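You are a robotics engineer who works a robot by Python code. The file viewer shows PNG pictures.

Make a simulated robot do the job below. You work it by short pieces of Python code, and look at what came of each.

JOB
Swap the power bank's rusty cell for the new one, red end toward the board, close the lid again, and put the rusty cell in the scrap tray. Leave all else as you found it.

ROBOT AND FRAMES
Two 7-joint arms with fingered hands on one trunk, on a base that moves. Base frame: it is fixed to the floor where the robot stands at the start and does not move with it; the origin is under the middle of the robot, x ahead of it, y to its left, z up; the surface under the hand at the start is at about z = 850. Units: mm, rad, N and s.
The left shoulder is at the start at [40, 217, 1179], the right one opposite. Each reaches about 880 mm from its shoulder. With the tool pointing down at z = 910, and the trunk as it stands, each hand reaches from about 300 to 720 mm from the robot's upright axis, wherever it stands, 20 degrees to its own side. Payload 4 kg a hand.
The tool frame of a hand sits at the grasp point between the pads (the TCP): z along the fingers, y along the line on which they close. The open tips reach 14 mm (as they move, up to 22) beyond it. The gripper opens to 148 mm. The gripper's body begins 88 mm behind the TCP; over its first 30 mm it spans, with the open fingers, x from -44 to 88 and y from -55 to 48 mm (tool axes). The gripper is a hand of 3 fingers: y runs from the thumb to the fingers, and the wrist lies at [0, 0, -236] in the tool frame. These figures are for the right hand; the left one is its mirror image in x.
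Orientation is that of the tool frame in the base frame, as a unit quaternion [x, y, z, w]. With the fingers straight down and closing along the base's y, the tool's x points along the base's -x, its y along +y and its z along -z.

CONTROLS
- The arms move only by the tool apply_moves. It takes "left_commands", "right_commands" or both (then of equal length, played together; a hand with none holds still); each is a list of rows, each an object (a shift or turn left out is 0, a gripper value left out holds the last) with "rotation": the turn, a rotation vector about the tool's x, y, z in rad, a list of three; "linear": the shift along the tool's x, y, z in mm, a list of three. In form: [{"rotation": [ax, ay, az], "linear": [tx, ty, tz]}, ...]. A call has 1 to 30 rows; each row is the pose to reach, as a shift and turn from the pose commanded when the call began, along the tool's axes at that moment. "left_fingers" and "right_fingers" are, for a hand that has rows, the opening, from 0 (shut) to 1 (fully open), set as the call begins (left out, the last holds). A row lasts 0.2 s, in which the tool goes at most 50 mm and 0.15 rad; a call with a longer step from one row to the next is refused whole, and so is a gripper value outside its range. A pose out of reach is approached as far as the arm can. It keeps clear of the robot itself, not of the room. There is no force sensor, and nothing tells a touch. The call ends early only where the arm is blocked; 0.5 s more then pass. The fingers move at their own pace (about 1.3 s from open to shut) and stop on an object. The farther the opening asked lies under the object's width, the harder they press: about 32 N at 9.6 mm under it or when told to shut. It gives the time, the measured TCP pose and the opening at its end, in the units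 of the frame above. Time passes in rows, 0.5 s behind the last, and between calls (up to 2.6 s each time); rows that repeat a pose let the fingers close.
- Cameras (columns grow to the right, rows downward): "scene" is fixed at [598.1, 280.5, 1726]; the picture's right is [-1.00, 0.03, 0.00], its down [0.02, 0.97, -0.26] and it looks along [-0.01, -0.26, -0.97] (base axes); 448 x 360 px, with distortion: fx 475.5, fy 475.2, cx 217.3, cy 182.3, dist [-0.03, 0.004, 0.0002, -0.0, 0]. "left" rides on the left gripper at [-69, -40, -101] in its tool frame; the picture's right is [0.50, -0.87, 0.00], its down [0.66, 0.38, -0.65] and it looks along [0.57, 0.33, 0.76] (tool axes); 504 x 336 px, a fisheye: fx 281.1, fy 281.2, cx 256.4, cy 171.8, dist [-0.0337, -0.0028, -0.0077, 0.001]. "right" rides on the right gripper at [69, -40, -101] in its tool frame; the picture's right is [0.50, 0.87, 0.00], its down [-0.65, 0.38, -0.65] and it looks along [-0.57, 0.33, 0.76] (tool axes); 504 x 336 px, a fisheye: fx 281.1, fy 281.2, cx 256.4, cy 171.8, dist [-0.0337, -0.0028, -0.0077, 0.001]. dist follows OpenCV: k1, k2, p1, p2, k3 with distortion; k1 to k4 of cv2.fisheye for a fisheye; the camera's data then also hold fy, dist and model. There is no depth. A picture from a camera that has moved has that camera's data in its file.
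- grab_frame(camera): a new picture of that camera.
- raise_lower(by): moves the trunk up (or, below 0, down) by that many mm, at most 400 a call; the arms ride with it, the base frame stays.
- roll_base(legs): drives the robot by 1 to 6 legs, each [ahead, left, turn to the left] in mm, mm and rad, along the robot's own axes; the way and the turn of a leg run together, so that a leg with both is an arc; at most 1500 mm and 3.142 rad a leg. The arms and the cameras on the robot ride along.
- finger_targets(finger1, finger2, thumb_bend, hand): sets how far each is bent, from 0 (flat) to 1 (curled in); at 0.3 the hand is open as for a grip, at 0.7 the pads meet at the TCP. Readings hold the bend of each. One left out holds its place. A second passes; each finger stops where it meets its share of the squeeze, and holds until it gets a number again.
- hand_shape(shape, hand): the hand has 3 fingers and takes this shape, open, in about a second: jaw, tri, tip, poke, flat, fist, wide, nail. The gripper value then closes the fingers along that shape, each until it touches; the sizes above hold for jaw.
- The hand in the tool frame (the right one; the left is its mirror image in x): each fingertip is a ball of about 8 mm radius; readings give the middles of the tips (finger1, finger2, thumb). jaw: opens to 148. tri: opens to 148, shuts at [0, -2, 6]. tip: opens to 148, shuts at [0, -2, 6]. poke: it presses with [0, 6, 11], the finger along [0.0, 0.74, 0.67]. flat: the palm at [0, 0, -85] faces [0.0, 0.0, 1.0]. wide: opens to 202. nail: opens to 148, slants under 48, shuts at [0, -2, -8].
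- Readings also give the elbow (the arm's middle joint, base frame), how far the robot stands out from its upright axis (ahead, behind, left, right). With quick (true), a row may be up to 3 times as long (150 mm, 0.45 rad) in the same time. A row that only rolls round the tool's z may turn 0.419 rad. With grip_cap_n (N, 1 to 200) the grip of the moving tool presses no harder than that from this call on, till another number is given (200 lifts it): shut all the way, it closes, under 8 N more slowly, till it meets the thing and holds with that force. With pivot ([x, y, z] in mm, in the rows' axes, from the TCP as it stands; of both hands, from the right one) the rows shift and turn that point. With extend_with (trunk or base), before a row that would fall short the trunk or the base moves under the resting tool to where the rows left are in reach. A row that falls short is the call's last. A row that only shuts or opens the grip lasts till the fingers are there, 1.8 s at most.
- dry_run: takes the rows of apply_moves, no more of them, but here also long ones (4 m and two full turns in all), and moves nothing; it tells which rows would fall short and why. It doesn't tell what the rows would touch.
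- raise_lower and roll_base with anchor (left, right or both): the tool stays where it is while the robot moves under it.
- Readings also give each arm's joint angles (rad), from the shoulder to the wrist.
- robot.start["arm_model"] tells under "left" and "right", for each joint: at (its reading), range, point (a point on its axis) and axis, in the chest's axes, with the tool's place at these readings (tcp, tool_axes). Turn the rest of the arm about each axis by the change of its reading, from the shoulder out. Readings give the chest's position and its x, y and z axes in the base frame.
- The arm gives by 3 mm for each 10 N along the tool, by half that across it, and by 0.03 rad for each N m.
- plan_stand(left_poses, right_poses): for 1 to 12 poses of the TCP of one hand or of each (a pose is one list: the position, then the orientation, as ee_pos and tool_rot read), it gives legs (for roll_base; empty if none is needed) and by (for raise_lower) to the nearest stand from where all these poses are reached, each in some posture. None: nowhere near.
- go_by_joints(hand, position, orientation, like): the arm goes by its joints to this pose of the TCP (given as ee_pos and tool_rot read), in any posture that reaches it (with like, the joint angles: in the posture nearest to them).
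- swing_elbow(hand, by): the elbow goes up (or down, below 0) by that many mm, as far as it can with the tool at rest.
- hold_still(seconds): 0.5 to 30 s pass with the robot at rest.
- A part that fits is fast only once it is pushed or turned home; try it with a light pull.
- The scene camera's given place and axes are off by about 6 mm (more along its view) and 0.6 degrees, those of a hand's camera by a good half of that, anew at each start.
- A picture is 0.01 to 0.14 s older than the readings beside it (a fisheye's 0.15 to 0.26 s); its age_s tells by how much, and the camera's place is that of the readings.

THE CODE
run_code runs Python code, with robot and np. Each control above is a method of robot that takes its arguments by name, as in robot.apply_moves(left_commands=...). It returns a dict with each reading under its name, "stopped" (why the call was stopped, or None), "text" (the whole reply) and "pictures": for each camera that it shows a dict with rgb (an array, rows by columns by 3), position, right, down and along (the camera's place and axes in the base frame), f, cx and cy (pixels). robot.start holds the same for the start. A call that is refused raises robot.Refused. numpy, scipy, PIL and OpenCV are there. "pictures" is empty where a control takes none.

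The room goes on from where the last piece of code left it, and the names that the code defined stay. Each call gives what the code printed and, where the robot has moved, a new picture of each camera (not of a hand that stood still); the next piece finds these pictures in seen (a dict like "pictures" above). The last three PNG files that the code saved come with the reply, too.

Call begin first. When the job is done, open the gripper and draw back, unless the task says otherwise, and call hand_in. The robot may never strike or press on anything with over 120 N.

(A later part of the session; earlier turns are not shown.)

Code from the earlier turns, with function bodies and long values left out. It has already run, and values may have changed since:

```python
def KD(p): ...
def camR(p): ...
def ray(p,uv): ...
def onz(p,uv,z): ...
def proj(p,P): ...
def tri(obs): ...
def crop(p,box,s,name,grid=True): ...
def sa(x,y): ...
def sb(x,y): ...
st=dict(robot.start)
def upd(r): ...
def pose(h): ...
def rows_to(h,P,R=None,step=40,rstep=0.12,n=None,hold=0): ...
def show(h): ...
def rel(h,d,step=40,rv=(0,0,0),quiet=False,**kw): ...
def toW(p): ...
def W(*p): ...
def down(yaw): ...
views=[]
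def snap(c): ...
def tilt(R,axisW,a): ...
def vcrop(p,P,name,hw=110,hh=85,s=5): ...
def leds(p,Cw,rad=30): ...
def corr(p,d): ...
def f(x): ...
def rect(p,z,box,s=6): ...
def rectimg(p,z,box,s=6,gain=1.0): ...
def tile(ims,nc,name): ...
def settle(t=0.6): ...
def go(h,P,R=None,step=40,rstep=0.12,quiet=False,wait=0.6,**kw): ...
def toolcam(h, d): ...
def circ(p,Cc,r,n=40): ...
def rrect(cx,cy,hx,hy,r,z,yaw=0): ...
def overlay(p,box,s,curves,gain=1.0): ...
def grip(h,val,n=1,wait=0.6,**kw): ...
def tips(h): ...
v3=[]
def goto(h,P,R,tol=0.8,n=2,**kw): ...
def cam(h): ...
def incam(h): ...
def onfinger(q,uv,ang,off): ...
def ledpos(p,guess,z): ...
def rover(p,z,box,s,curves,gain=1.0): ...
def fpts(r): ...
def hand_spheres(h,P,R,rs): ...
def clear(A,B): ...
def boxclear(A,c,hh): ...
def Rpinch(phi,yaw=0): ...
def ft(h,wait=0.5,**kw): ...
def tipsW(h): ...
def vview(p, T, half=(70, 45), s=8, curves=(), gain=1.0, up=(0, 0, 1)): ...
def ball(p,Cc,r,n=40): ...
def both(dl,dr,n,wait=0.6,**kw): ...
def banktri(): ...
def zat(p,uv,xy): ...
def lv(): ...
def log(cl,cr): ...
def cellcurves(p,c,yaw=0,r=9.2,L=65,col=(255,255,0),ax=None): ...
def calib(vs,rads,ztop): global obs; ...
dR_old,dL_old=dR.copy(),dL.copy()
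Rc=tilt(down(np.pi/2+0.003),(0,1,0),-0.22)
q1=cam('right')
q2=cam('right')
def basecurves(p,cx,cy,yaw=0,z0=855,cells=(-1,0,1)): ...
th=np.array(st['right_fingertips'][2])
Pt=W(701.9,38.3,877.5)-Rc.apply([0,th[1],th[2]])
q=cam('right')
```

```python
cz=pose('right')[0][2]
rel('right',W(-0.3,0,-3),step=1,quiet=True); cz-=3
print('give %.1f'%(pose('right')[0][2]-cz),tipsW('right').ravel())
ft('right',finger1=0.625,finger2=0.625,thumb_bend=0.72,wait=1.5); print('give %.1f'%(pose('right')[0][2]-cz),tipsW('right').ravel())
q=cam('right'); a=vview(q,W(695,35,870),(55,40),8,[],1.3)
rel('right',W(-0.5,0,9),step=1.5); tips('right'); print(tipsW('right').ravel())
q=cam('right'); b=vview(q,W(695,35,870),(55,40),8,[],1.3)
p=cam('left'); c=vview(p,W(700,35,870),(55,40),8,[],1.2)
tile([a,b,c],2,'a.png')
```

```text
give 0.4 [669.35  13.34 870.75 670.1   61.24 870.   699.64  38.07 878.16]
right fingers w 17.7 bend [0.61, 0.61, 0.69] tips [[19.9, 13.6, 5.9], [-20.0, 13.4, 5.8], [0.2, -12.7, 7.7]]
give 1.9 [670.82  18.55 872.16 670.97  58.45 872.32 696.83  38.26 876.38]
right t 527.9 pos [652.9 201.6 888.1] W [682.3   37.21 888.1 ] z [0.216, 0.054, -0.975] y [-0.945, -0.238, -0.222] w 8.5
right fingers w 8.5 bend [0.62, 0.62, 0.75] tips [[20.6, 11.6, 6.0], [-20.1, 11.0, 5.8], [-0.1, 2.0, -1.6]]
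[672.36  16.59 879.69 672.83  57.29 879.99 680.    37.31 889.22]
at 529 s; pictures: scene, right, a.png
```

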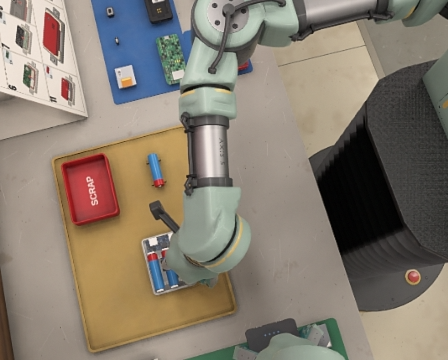

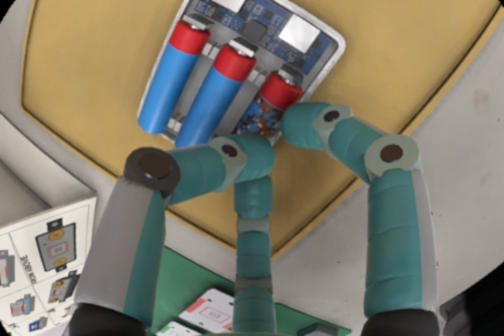

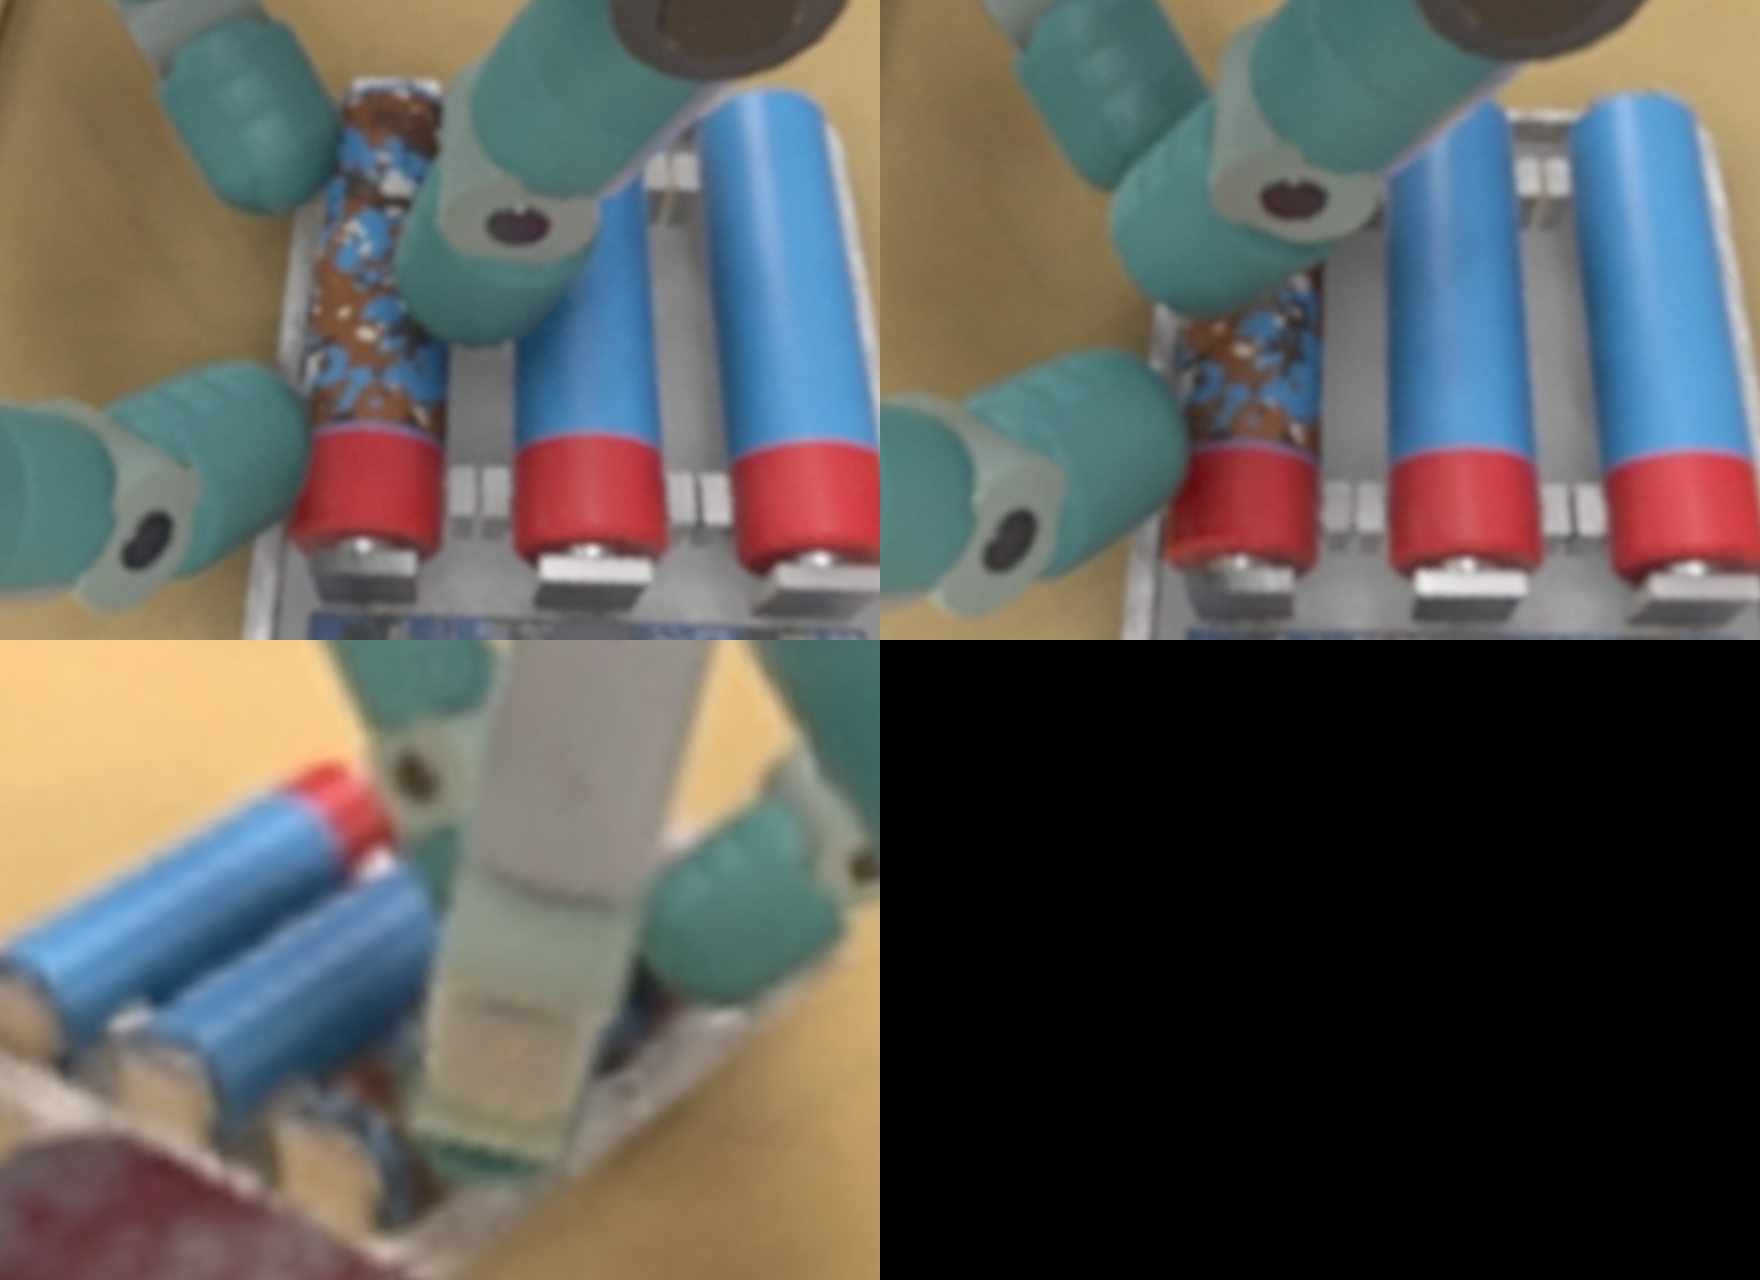

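```python
def ft(h,wait=0.5,**kw):
    r=upd(robot.finger_targets(hand=h,**kw))
    for i in range(8):
        a=np.array(st[h+'_fingertips']); settle(wait)
        if np.abs(np.array(st[h+'_fingertips'])-a).max()<1.0: break
    tips(h); return r
rel('right',[0,0,25],step=10)
ft('right',finger1=0.70,finger2=0.70,thumb_bend=0.305)
go('right',W(688.5,2,905),down(np.pi),rstep=0.14); q=cam('right'); print(tipsW('right'))
rover(q,866.7,(660,765,-35,100),8,basecurves(q,714.3,25.3,0.0),1.2).save('b.png')
```

```text
right t 533.6 pos [652.3 202.5 913.3] W [681.94  38.23 913.3 ] z [0.216, 0.054, -0.975] y [-0.945, -0.238, -0.222] w 8.5
right fingers w 77.5 bend [0.7, 0.69, 0.31] tips [[6.9, 4.1, 5.6], [-8.4, 3.8, 6.1], [-0.1, -88.4, 3.9]]
right t 542.0 pos [669.3 168.5 905.4] W [690.18   1.13 905.4 ] z [-0.002, -0.002, -1.0] y [0.244, -0.97, 0.002] w 77.5
[[697.08  -2.97 899.79]
 [681.78  -2.7  899.33]
 [689.92  89.52 901.35]]
at 542 s; pictures: scene, right, b.png
```

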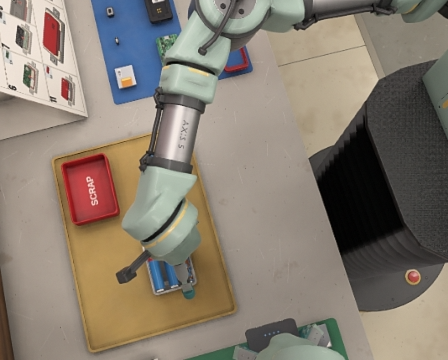

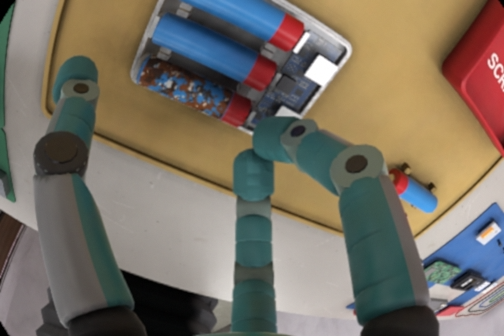

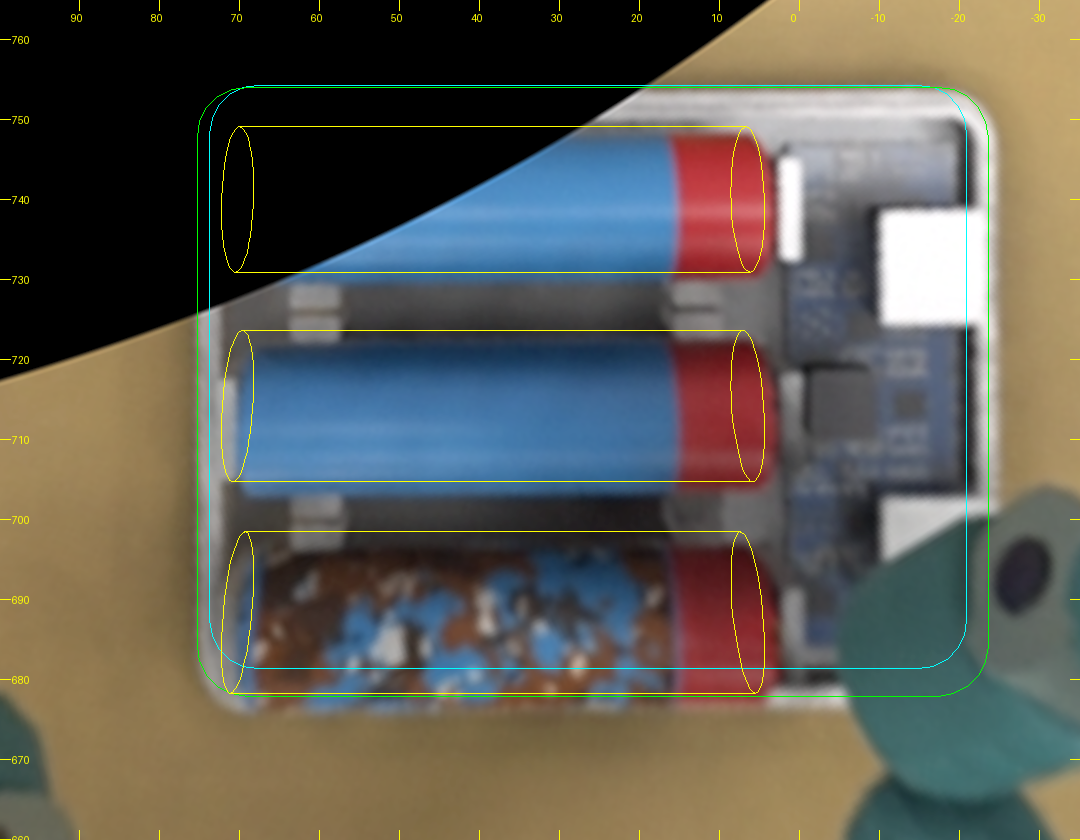

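```python
ft('right',finger1=0.71,finger2=0.715,thumb_bend=0.345)
rel('right',W(-2.6,-0.7,-15),step=5); print(tipsW('right').ravel())
q=cam('right'); a=rover(q,875.7,(660,740,-25,100),8,cellcurves(q,(687.1,37.2,866.7),0,r=9,L=64)+[(ball(q,W(t),8),(255,0,0)) for t in tipsW('right')],1.2); a.save('a.png')
```

```text
right fingers w 69.4 bend [0.7, 0.7, 0.34] tips [[6.2, 3.3, 6.8], [-7.6, 2.1, 5.8], [-0.2, -80.2, 4.4]]
right t 549.1 pos [666.4 166.2 890.1] W [686.81  -0.4  890.1 ] z [-0.002, -0.0, -1.0] y [0.244, -0.97, -0.0] w 69.4
[693.    -3.69 883.29 679.2   -2.51 884.31 686.47  79.8  885.72]
at 549 s; pictures: scene, right, a.png
```

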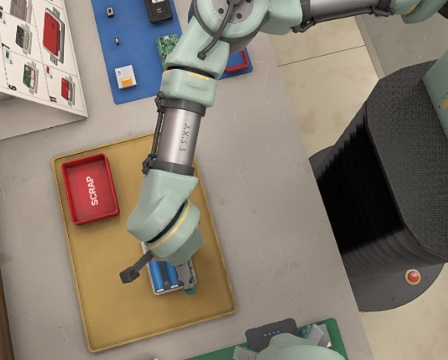

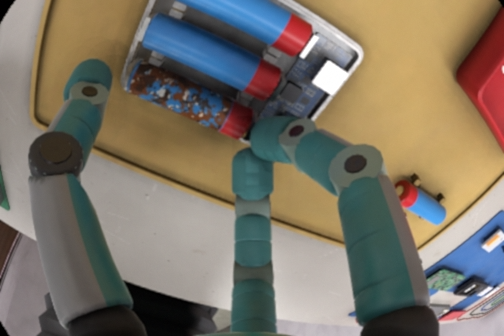

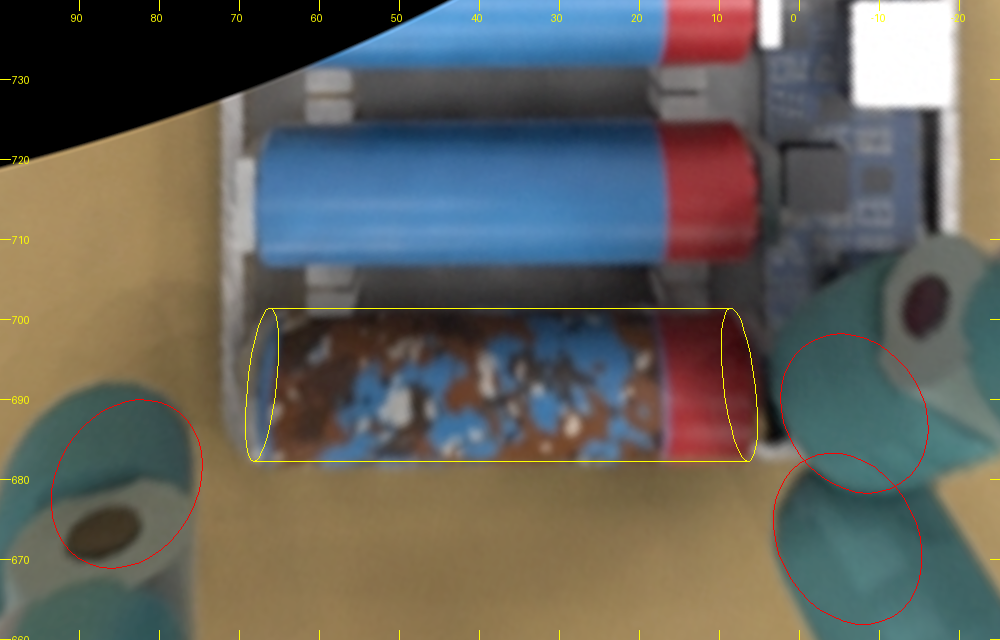

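```python
ft('right',finger1=0.722,finger2=0.727)
t=tipsW('right'); dzt=t[2,2]-t[:2,2].mean(); print(dzt)
rel('right',W(0.7,0,-2),rv=W(-dzt/83,0,0)); print(tipsW('right').ravel())
cz=pose('right')[0][2]
for i in range(5):
    rel('right',[0,0,-1.5],step=1.5,quiet=True); cz-=1.5
    t=tipsW('right'); print('give %.1f'%(pose('right')[0][2]-cz),t.ravel(),st['right_fingertips'])
    if pose('right')[0][2]-cz>1.0 or t[:2,2].mean()<876.5: break
q=cam('right'); vview(q,W(687,37,872),(60,30),10,[],1.3).save('a.png')
```

```text
right fingers w 68.6 bend [0.71, 0.71, 0.34] tips [[6.3, 3.4, 4.1], [-6.4, 3.5, 5.2], [-0.2, -80.2, 4.4]]
0.2708918388220809
right t 555.7 pos [666.9 167.6 888.2] W [687.64   0.83 888.2 ] z [-0.002, -0.0, -1.0] y [0.244, -0.97, -0.0] w 68.6
[693.93  -2.55 884.09 681.23  -2.68 883.01 687.29  81.03 883.82]
give 1.2 [693.6   -3.09 883.79 680.89  -3.21 882.71 686.95  80.5  883.52] [[6.3, 3.4, 4.1], [-6.4, 3.5, 5.2], [-0.2, -80.2, 4.4]]
at 558 s; pictures: scene, right, a.png
```

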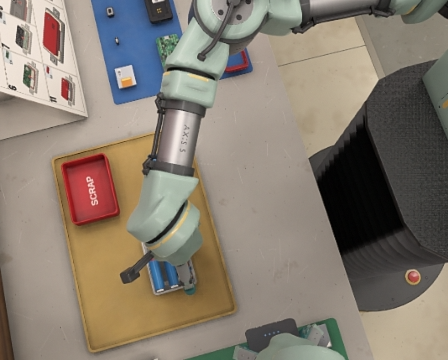

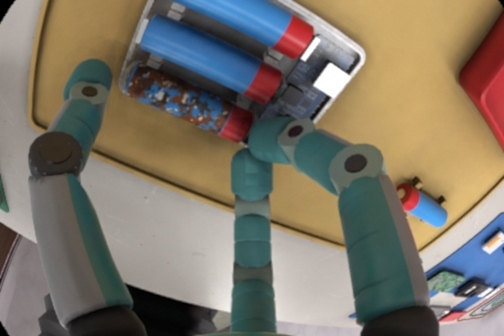

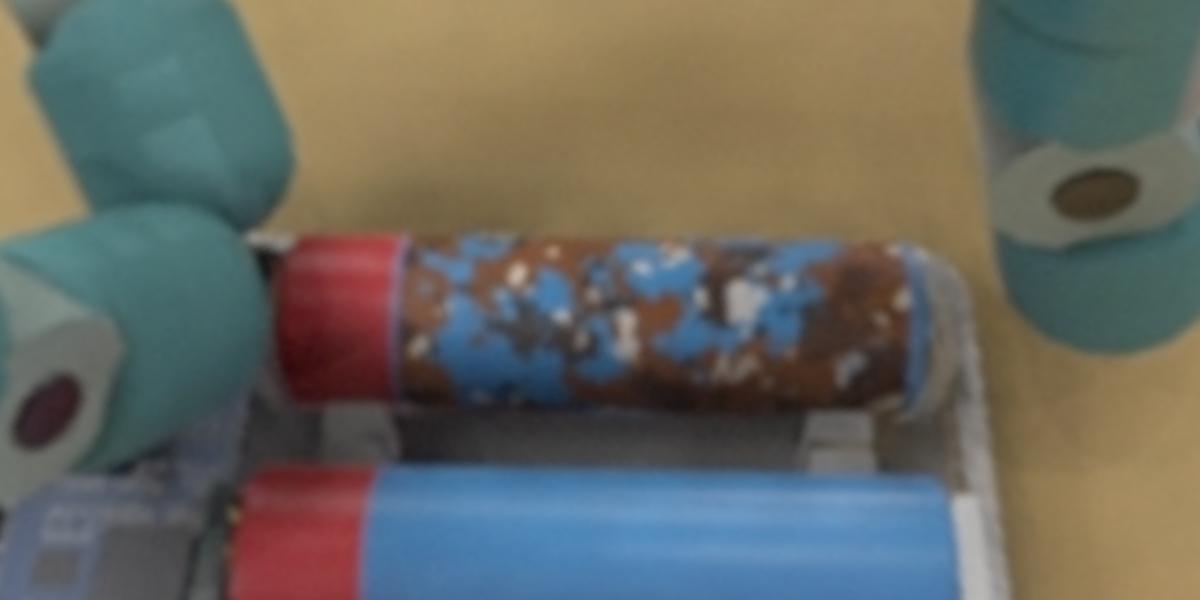

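```python
for i in range(5):
    rel('right',[0,0,-1.5],step=1.5,quiet=True); cz-=1.5
    t=tipsW('right'); print('give %.1f'%(pose('right')[0][2]-cz),t.ravel(),st['right_fingertips'])
    if pose('right')[0][2]-cz>2.0 or t[:2,2].mean()<876.3: break
q=cam('right'); vview(q,W(687,37,872),(60,30),10,[(ball(q,W(t),8),(255,255,0)) for t in tipsW('right')],1.3).save('a.png')
p=cam('left'); vview(p,W(690,50,872),(55,40),10,[],1.2).save('b.png')
```

```text
give 0.0 [692.92  -2.09 881.09 680.21  -2.21 880.01 686.27  81.5  880.82] [[6.3, 3.4, 4.1], [-6.4, 3.5, 5.2], [-0.2, -80.2, 4.4]]
give -0.2 [693.52  -1.73 879.39 680.82  -1.85 878.31 686.88  81.86 879.12] [[6.3, 3.4, 4.1], [-6.4, 3.5, 5.2], [-0.2, -80.2, 4.4]]
give 0.3 [693.74  -1.27 878.39 681.04  -1.39 877.31 687.1   82.32 878.12] [[6.3, 3.4, 4.1], [-6.4, 3.5, 5.2], [-0.2, -80.2, 4.4]]
give 0.5 [693.38  -4.37 877.09 680.67  -4.49 876.01 686.73  79.22 876.82] [[6.3, 3.4, 4.1], [-6.4, 3.5, 5.2], [-0.2, -80.2, 4.4]]
give 0.6 [692.66  -3.28 875.59 680.36  -3.7  874.62 686.42  80.01 875.26] [[5.9, 3.1, 4.2], [-6.4, 3.5, 5.2], [-0.2, -80.2, 4.4]]
at 571 s; pictures: scene, right, a.png, b.png
```

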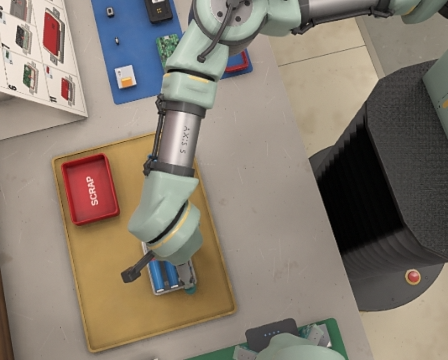

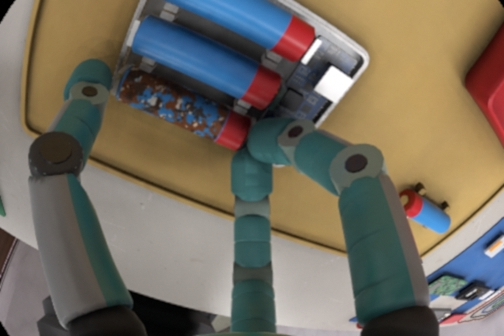

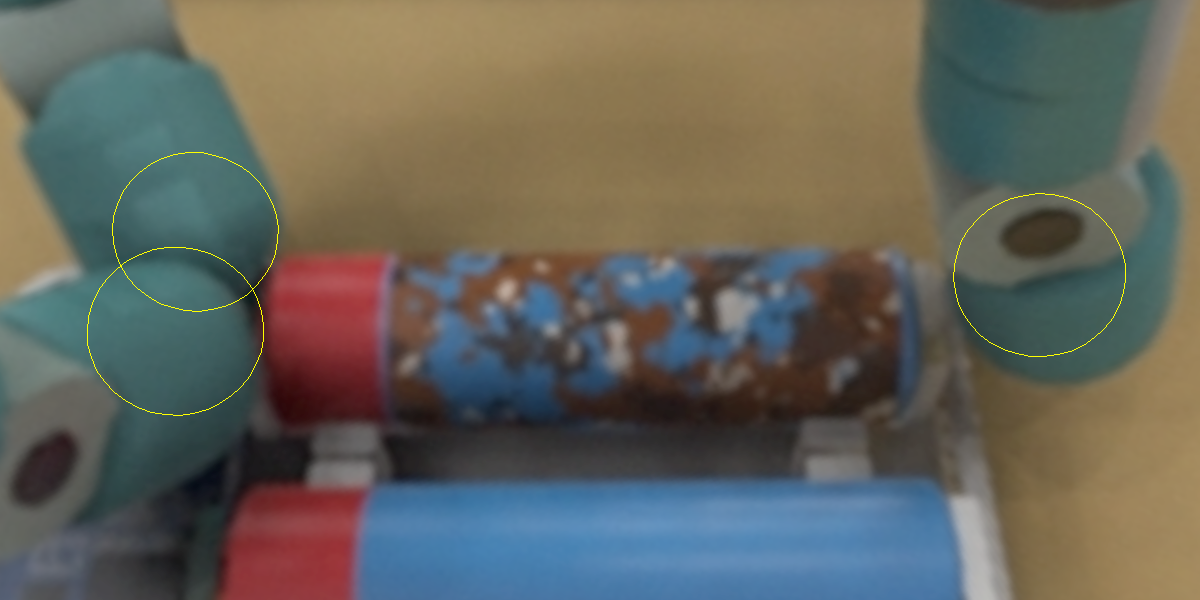

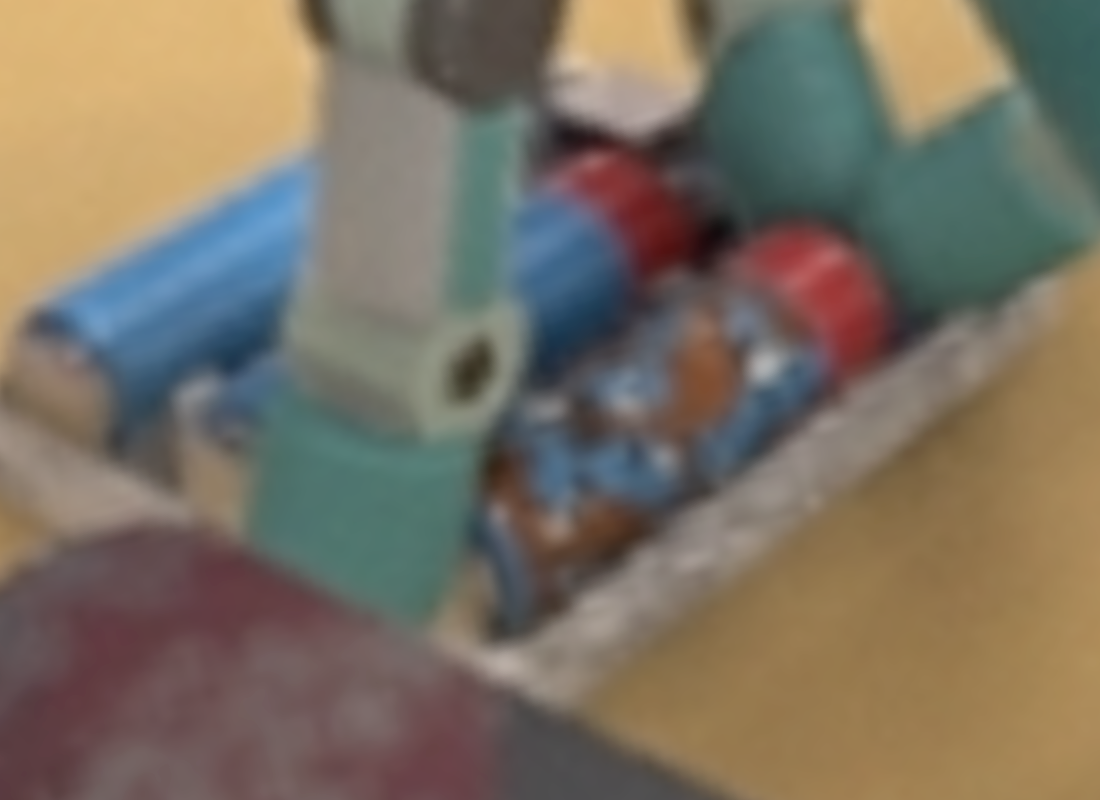

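```python
rel('right',[0,0,0.8],quiet=True)
ft('right',thumb_bend=0.375); print(tipsW('right').ravel())
ft('right',thumb_bend=0.41); print(tipsW('right').ravel())
q=cam('right'); a=vview(q,W(687,37,872),(60,30),8,[],1.3)
rel('right',[0,0,8],step=1.0); tips('right'); print(tipsW('right').ravel())
q=cam('right'); b=vview(q,W(687,37,872),(60,30),8,[],1.3)
p=cam('left'); c=vview(p,W(690,50,872),(60,35),8,[],1.2)
tile([a,b,c],2,'a.png')
```

```text
right fingers w 62.9 bend [0.71, 0.71, 0.38] tips [[5.6, 3.0, 3.7], [-7.6, 2.9, 4.6], [0.5, -75.2, 4.9]]
[692.71  -2.15 877.88 679.51  -2.04 877.04 687.64  76.05 876.59]
right fingers w 62.0 bend [0.71, 0.7, 0.38] tips [[5.7, 3.7, 5.1], [-7.2, 4.3, 5.0], [0.2, -73.1, 6.2]]
[693.16  -1.05 876.58 680.27  -1.67 876.7  687.53  75.74 875.66]
right t 587.0 pos [666.  166.5 887.8] W [686.5   -0.01 887.8 ] z [-0.002, -0.004, -1.0] y [0.238, -0.971, 0.004] w 60.7
right fingers w 60.7 bend [0.71, 0.7, 0.38] tips [[5.7, 3.7, 5.1], [-7.2, 4.3, 5.0], [0.1, -71.8, 6.7]]
[692.17  -3.76 882.7  679.27  -4.3  882.83 686.9   71.76 880.83]
at 587 s; pictures: scene, right, a.png
```

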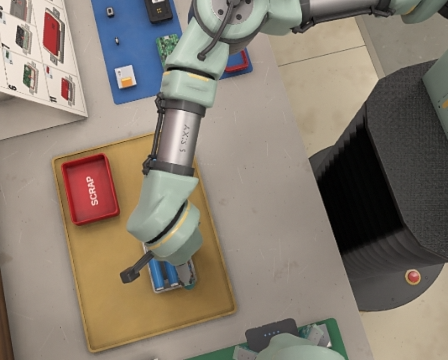

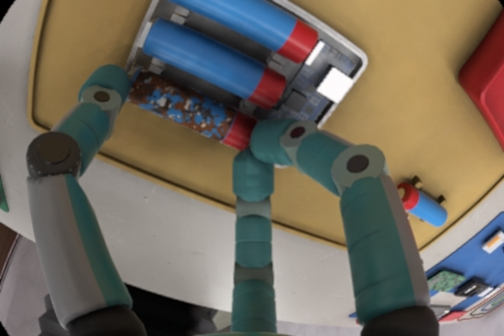

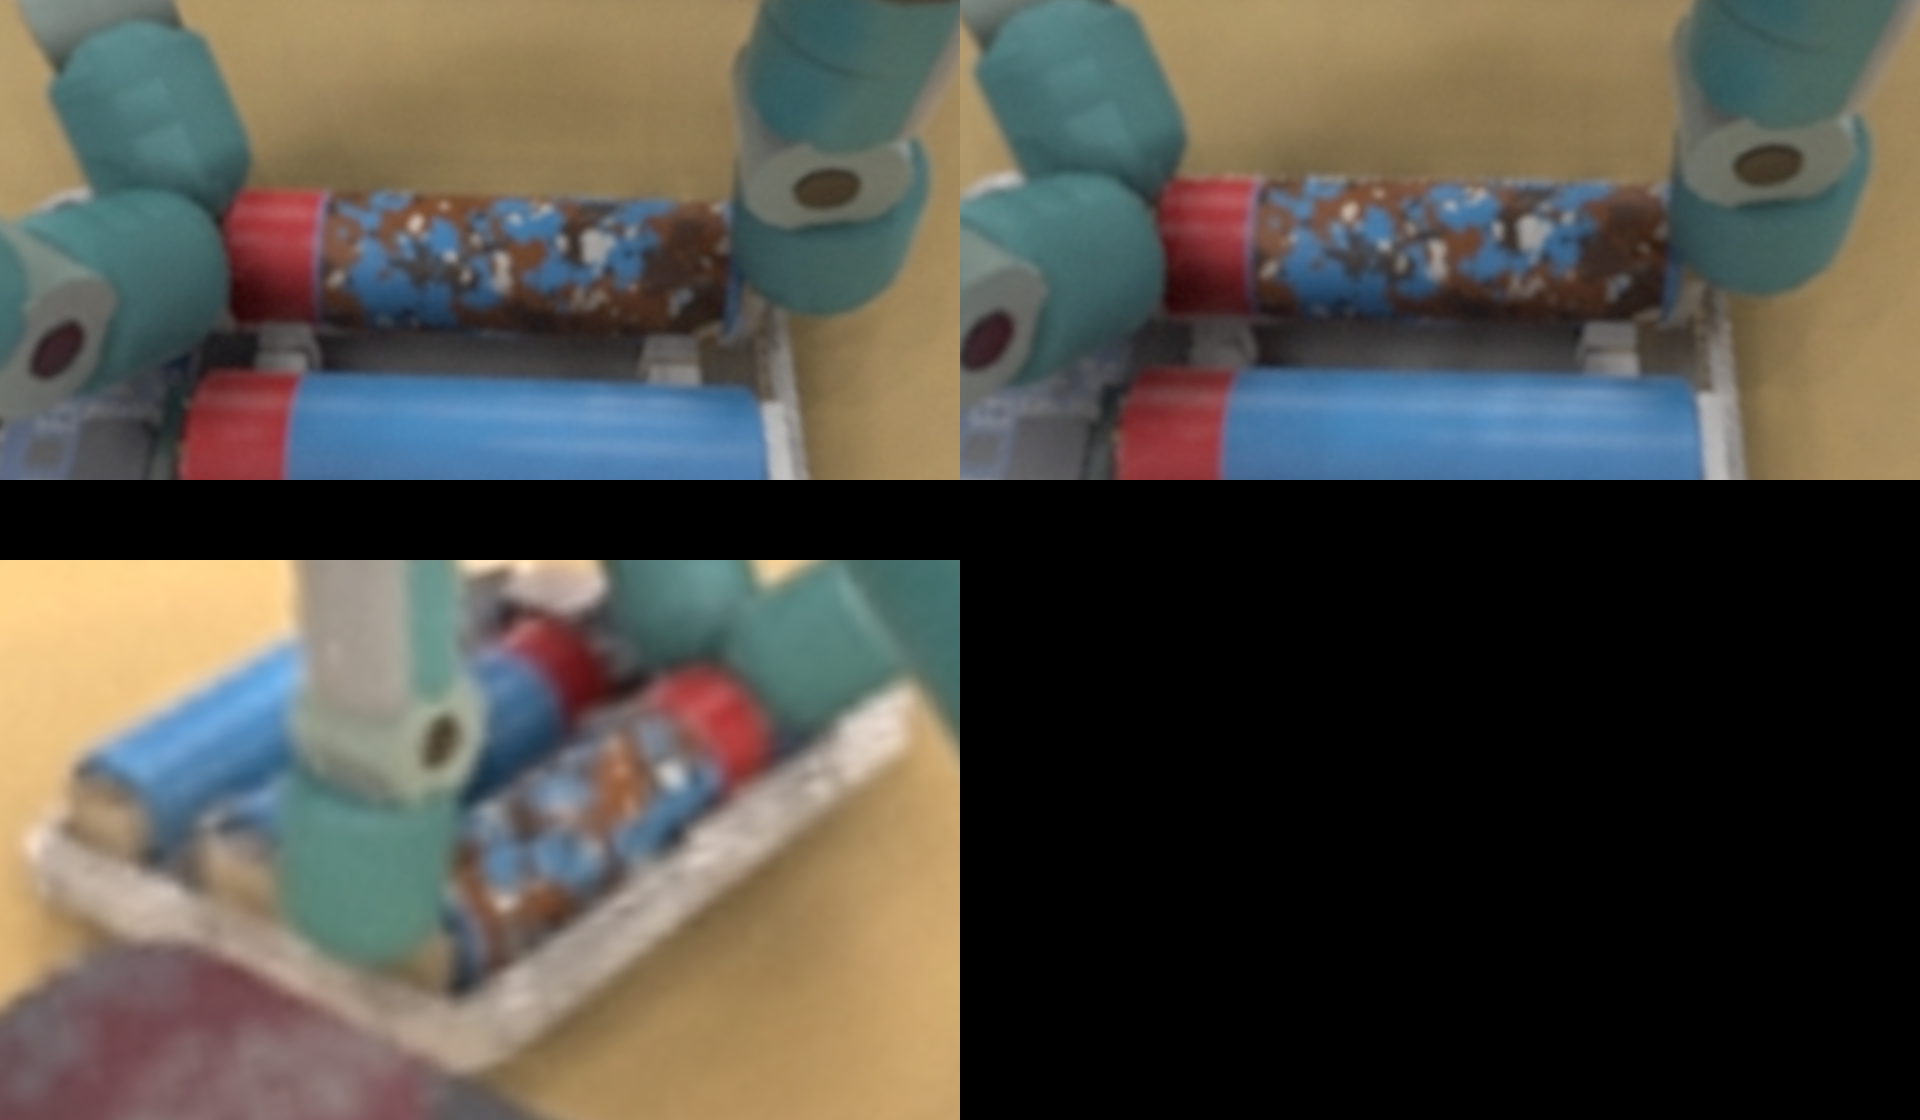

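```python
rel('right',[0,0,-7.5],step=1.5); tips('right')
go('left',W(555,116,900),down(np.pi),step=15)
goto('left',W(555,116,874),down(np.pi),step=6,n=1)
cz=pose('left')[0][2]
for i in range(5):
    rel('left',[0,0,-2],step=1,quiet=True); cz-=2
    print('cmd',cz,'give %.1f'%(pose('left')[0][2]-cz),st['left_fingertips'])
    if pose('left')[0][2]-cz>1.3: break
```

```text
right t 592.6 pos [666.2 167.8 882.5] W [687.01   1.2  882.5 ] z [-0.0, 0.002, -1.0] y [0.238, -0.971, -0.002] w 60.9
right fingers w 60.9 bend [0.71, 0.7, 0.38] tips [[7.2, 3.1, 5.1], [-7.2, 4.3, 5.0], [0.6, -72.0, 5.7]]
left t 595.8 pos [512.6 246.4 899.1] W [557.06 114.71 899.1 ] z [0.006, 0.001, -1.0] y [0.248, -0.969, 0.001] w 89.2
left t 599.9 pos [510.1 247.9 872.8] W [555.   116.77 872.8 ] z [-0.003, 0.006, -1.0] y [0.24, -0.971, -0.006] w 89.2
cmd 870.8 give 0.6 [[-44.7, 25.5, 6.2], [44.7, 25.6, 6.3], [0.3, -53.3, 5.8]]
cmd 868.8 give 0.9 [[-44.7, 25.5, 6.2], [44.7, 25.6, 6.3], [0.3, -53.3, 5.8]]
cmd 866.8 give 1.5 [[-44.7, 25.5, 6.2], [44.7, 25.6, 6.3], [0.3, -53.3, 5.8]]
at 605 s; pictures: scene, right, left
```

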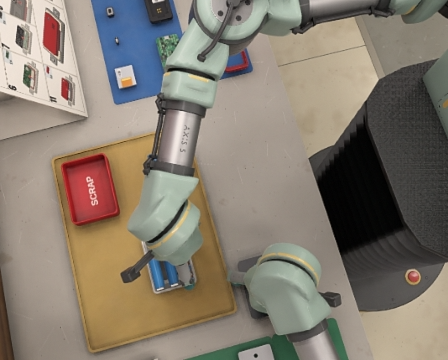

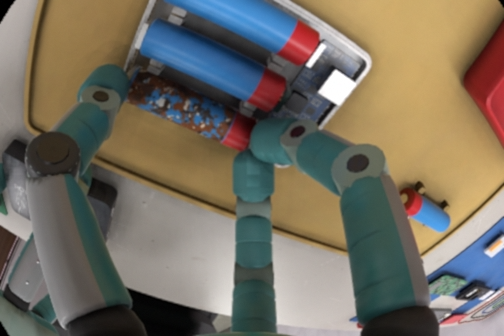

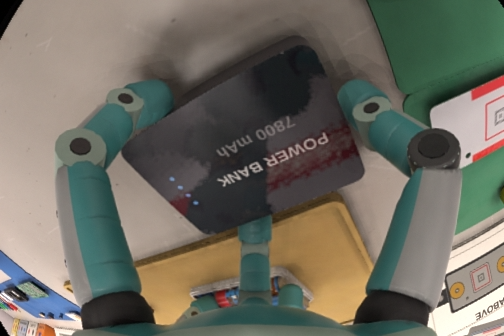

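```python
print('sign corner',toW(onz(views[1],(337,258),852)))
rel('left',[0,0,1.2],quiet=True)
grip('left',0.76); 
rel('left',[0,0,70],step=15)
lidview=cam('left')
go('left',W(590,190,960),down(np.pi/2),rstep=0.14)
go('left',W(600,190,960),down(0),rstep=0.14)
ft('left',finger1=0.66,finger2=0.66,thumb_bend=0.34)
th=np.array(st['left_fingertips'][2])
Ph=W(725.5,52,877.5)-down(0).apply(th); print(toW(Ph))
A=hand_spheres('right',*pose('right'),(8,8,72)); 
for dz in(0,15,40):
    B=hand_spheres('left',Ph+[0,0,dz],down(0),(15,15,80)); print(dz,clear(A,B))
print(robot.dry_run(left_commands=rows_to('left',Ph+[0,0,15],down(0)))['text'])
```

```text
sign corner [772.71 174.99 852.  ]
left t 614.3 pos [509.8 249.  939. ] W [554.97 117.91 939.  ] z [-0.003, 0.006, -1.0] y [0.24, -0.971, -0.006] w 112.7
left t 618.1 pos [524.5 326.4 959.1] W [588.01 189.43 959.1 ] z [0.003, 0.0, -1.0] y [-0.969, -0.248, -0.003] w 112.7
left t 621.8 pos [537.4 330.2 961.3] W [601.44 189.99 961.3 ] z [-0.001, -0.004, -1.0] y [-0.246, 0.969, -0.004] w 112.7
left fingers w 74.3 bend [0.66, 0.66, 0.35] tips [[-13.5, 8.1, 6.4], [12.7, 8.2, 5.5], [-0.4, -80.7, 5.2]]
[725.1 132.7 882.7]
0 {(2, 2): 13.6}
15 {(2, 2): 14.3}
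40 {(2, 2): 14.6}
every row is in reach
left fingertips at the last pose, as now bent (base frame): [[682.0, 315.0, 891.0], [657.0, 309.0, 891.0], [690.0, 226.0, 892.0]]
at 626 s; pictures: scene, left
```

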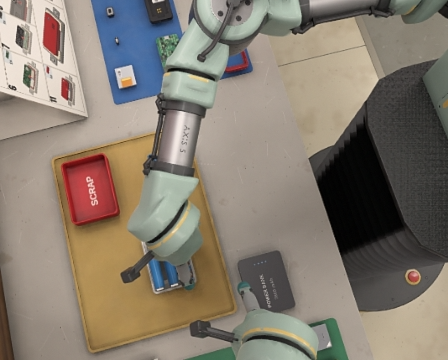

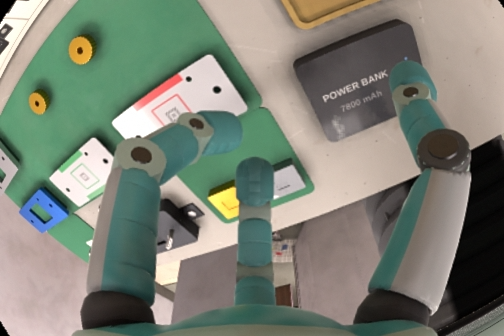

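```python
go('left',W(725,197,945),down(0),step=25)
go('left',Ph+[0,0,22],down(0),step=15)
goto('left',Ph+[0,0,8],down(0),step=6,n=1); print(tipsW('left'))
p=cam('left'); q=cam('right')
tile([rover(p,866.7,(660,765,-35,100),6,basecurves(p,712.8,24.2,0.0)+[(ball(p,W(tipsW('left')[2]),8),(255,0,0))],1.2),vview(q,W(705,45,872),(55,45),7,[],1.3)],2,'a.png')
```

```text
left t 631.0 pos [657.  366.6 942.5] W [726.3  196.29 942.5 ] z [0.003, 0.004, -1.0] y [-0.236, 0.972, 0.003] w 74.3
left t 633.3 pos [670.3 304.2 907.2] W [724.07 132.53 907.2 ] z [-0.002, 0.002, -1.0] y [-0.244, 0.97, 0.002] w 74.3
left t 636.6 pos [672.5 304.  890.2] W [726.15 131.8  890.2 ] z [0.002, 0.0, -1.0] y [-0.242, 0.97, -0.0] w 74.3
[[739.67 139.9  883.82]
 [713.47 140.   884.67]
 [726.54  51.1  885.02]]
at 637 s; pictures: scene, left, a.png
```

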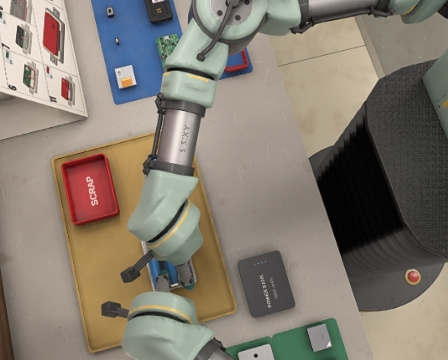

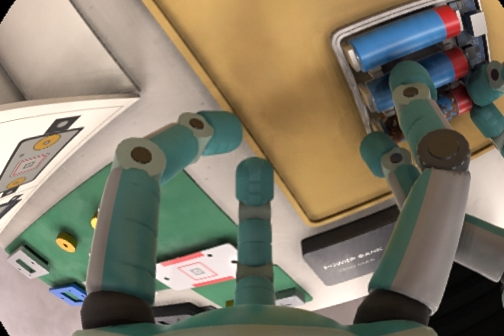

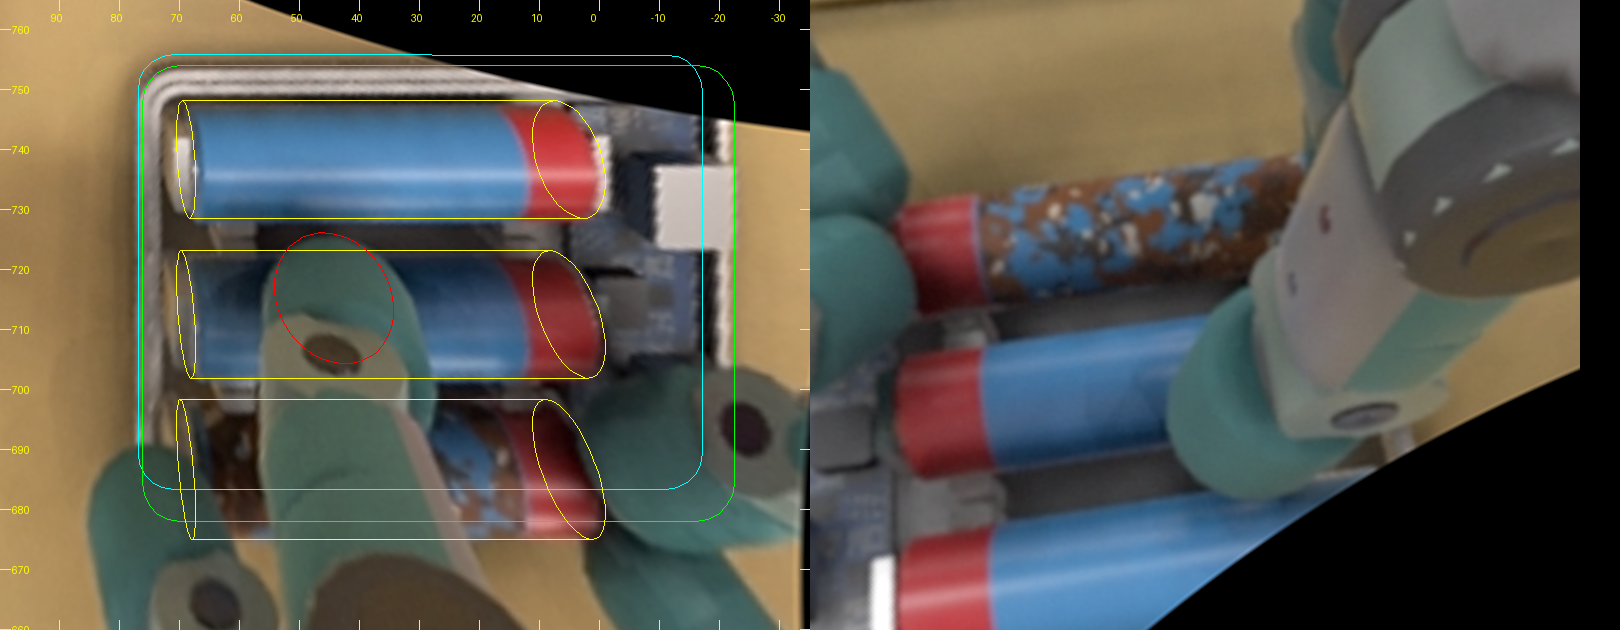

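```python
cz=pose('left')[0][2]
rel('left',W(-1.2,0,-6),step=2,quiet=True); cz-=6
for i in range(4):
    rel('left',[0,0,-2],step=1,quiet=True); cz-=2
    print('give %.1f'%(pose('left')[0][2]-cz),tipsW('left')[2],st['left_fingertips'][2])
    if pose('left')[0][2]-cz>3.0: break
tips('right'); print(tipsW('right').ravel())
cr=pose('right')[0][2]
ims=[vview(cam('right'),W(690,37,872),(60,30),8,[],1.3)]
for i in range(2):
    rel('right',[0,0,3],step=1,quiet=True); cr+=3
    print('giveR %.1f giveL %.1f'%(cr-pose('right')[0][2],pose('left')[0][2]-cz),st['right_fingertips'])
    ims.append(vview(cam('right'),W(690,37,872),(60,30),8,[],1.3))
tile(ims,2,'a.png')
```

```text
give 1.1 [724.43  46.42 879.42] [0.3, -83.2, 3.9]
give 1.3 [723.67  50.09 874.99] [1.0, -79.1, 6.4]
give 1.5 [724.35  49.18 873.98] [-0.1, -80.8, 6.1]
give 1.9 [726.24  48.38 872.81] [-0.9, -81.0, 6.0]
right fingers w 60.6 bend [0.71, 0.7, 0.38] tips [[6.4, 3.5, 4.8], [-7.2, 4.3, 5.0], [0.6, -72.0, 5.7]]
[693.5   -2.74 877.49 679.89  -3.51 877.29 687.88  72.77 876.74]
giveR 2.2 giveL 1.9 [[6.4, 3.8, 5.1], [-6.1, 3.8, 5.6], [0.6, -72.0, 5.7]]
giveR 1.6 giveL 1.8 [[8.6, 0.0, 4.6], [-4.2, 2.8, 2.9], [0.5, -68.9, 6.9]]
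at 652 s; pictures: scene, right, left, a.png
```

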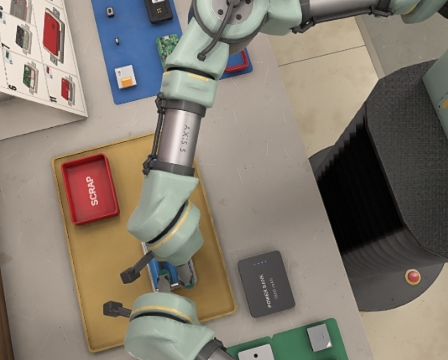

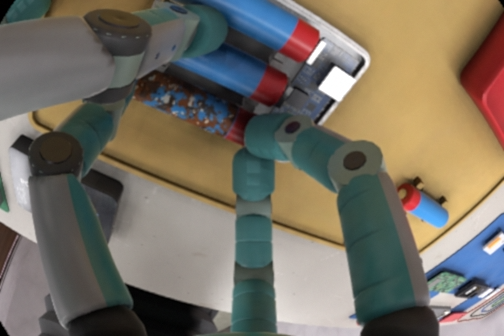

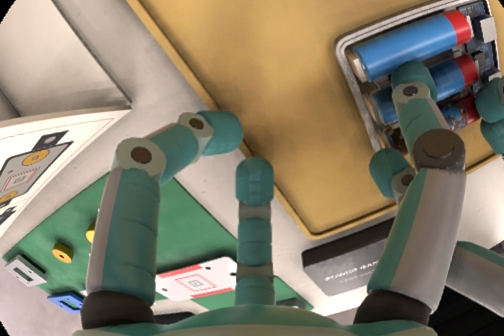

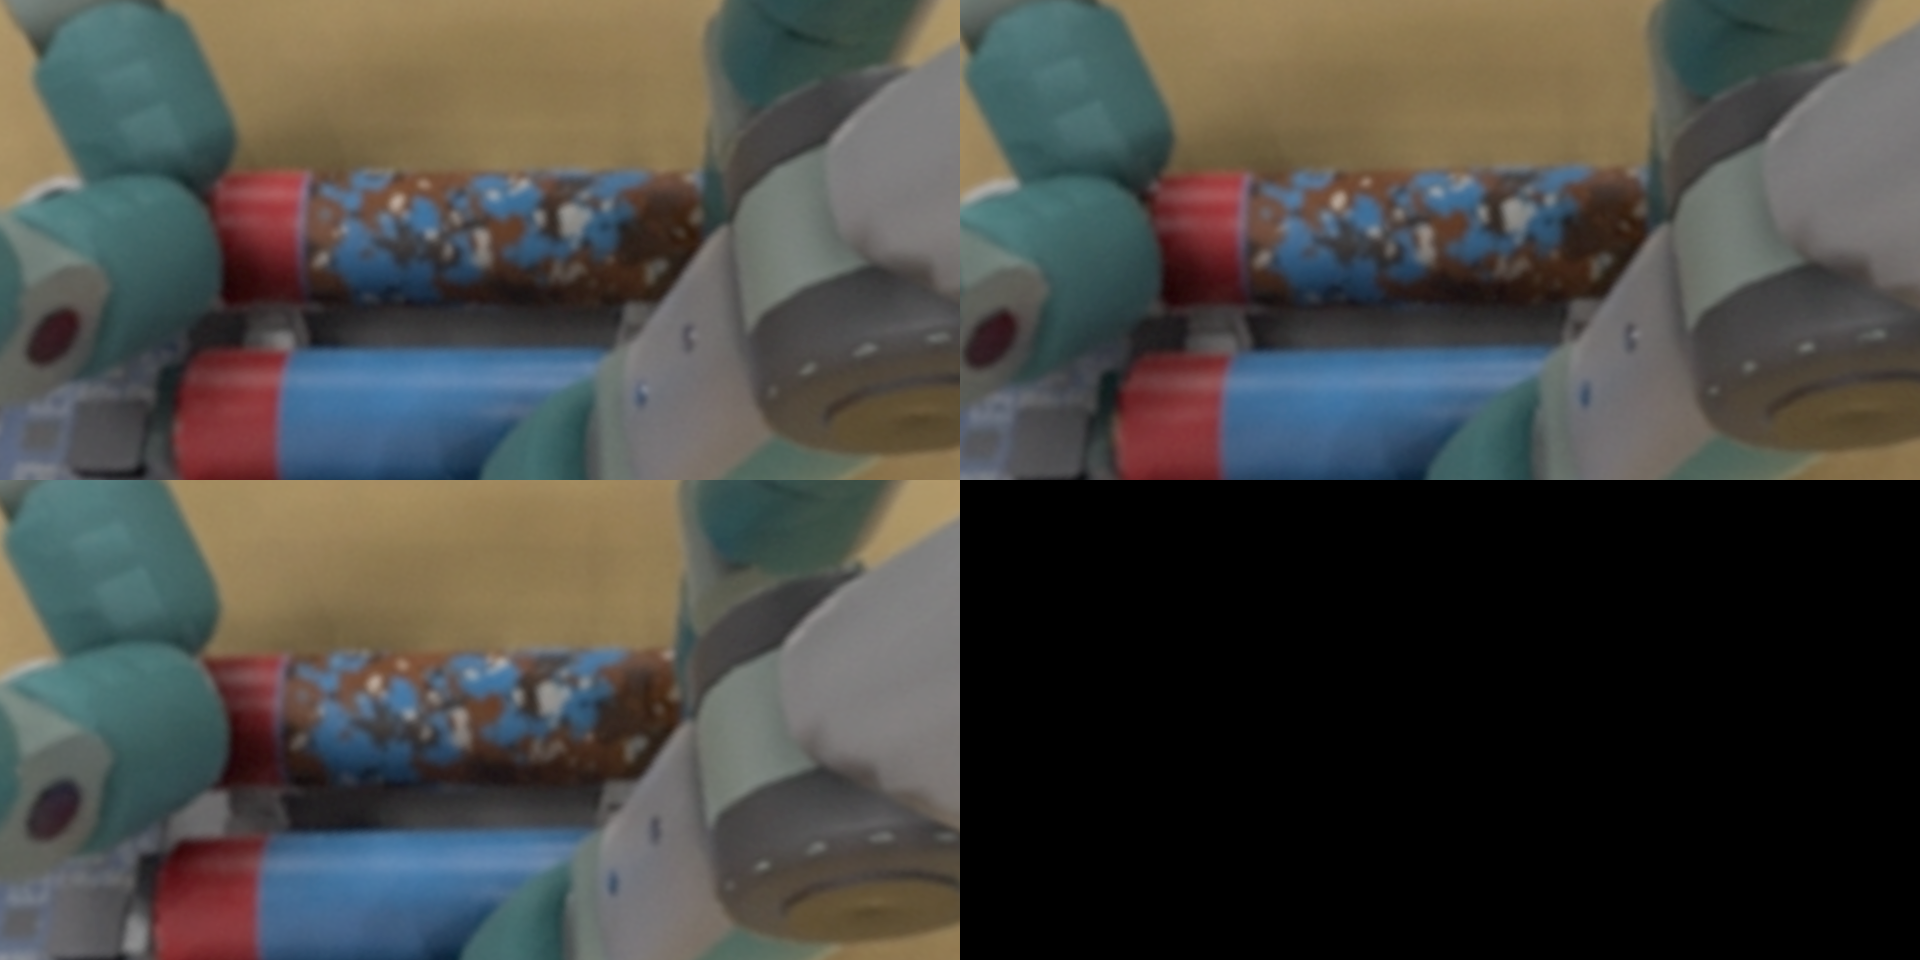

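```python
dR,dL=dR_old.copy(),calib(v3,[24]*8,875.5)['x'][:6]; Z0=852; ZA=863.7
ft('right',thumb_bend=0.335)
rel('right',[0,0,4],step=2,grip_cap_n=22)
ft('right',finger1=0.66,finger2=0.66)
ft('right',finger1=0.715,finger2=0.72)
print(tipsW('right').ravel())
q=cam('right'); a=rover(q,ZA+9,(660,740,-25,100),8,cellcurves(q,(687.1,35.5,ZA),0,r=9,L=64)+[(ball(q,W(t),8),(255,0,0)) for t in tipsW('right')],1.2); a.save('a.png')
```

```text
right fingers w 68.2 bend [0.71, 0.72, 0.33] tips [[8.6, 0.0, 4.6], [-4.2, 2.8, 2.9], [-0.1, -82.8, 4.9]]
right t 656.1 pos [666.3 168.1 888.9] W [687.18   1.46 888.9 ] z [-0.002, -0.002, -1.0] y [0.242, -0.97, 0.002] w 66.4
right fingers w 75.0 bend [0.66, 0.66, 0.34] tips [[13.1, 8.0, 5.8], [-12.8, 7.5, 5.8], [-0.1, -80.5, 5.3]]
right fingers w 70.2 bend [0.7, 0.71, 0.34] tips [[8.2, 4.3, 5.9], [-5.9, 2.1, 4.7], [-0.1, -80.5, 5.3]]
[695.29  -2.73 882.89 681.19  -0.52 884.12 687.01  82.08 883.36]
at 659 s; pictures: scene, right, a.png
```

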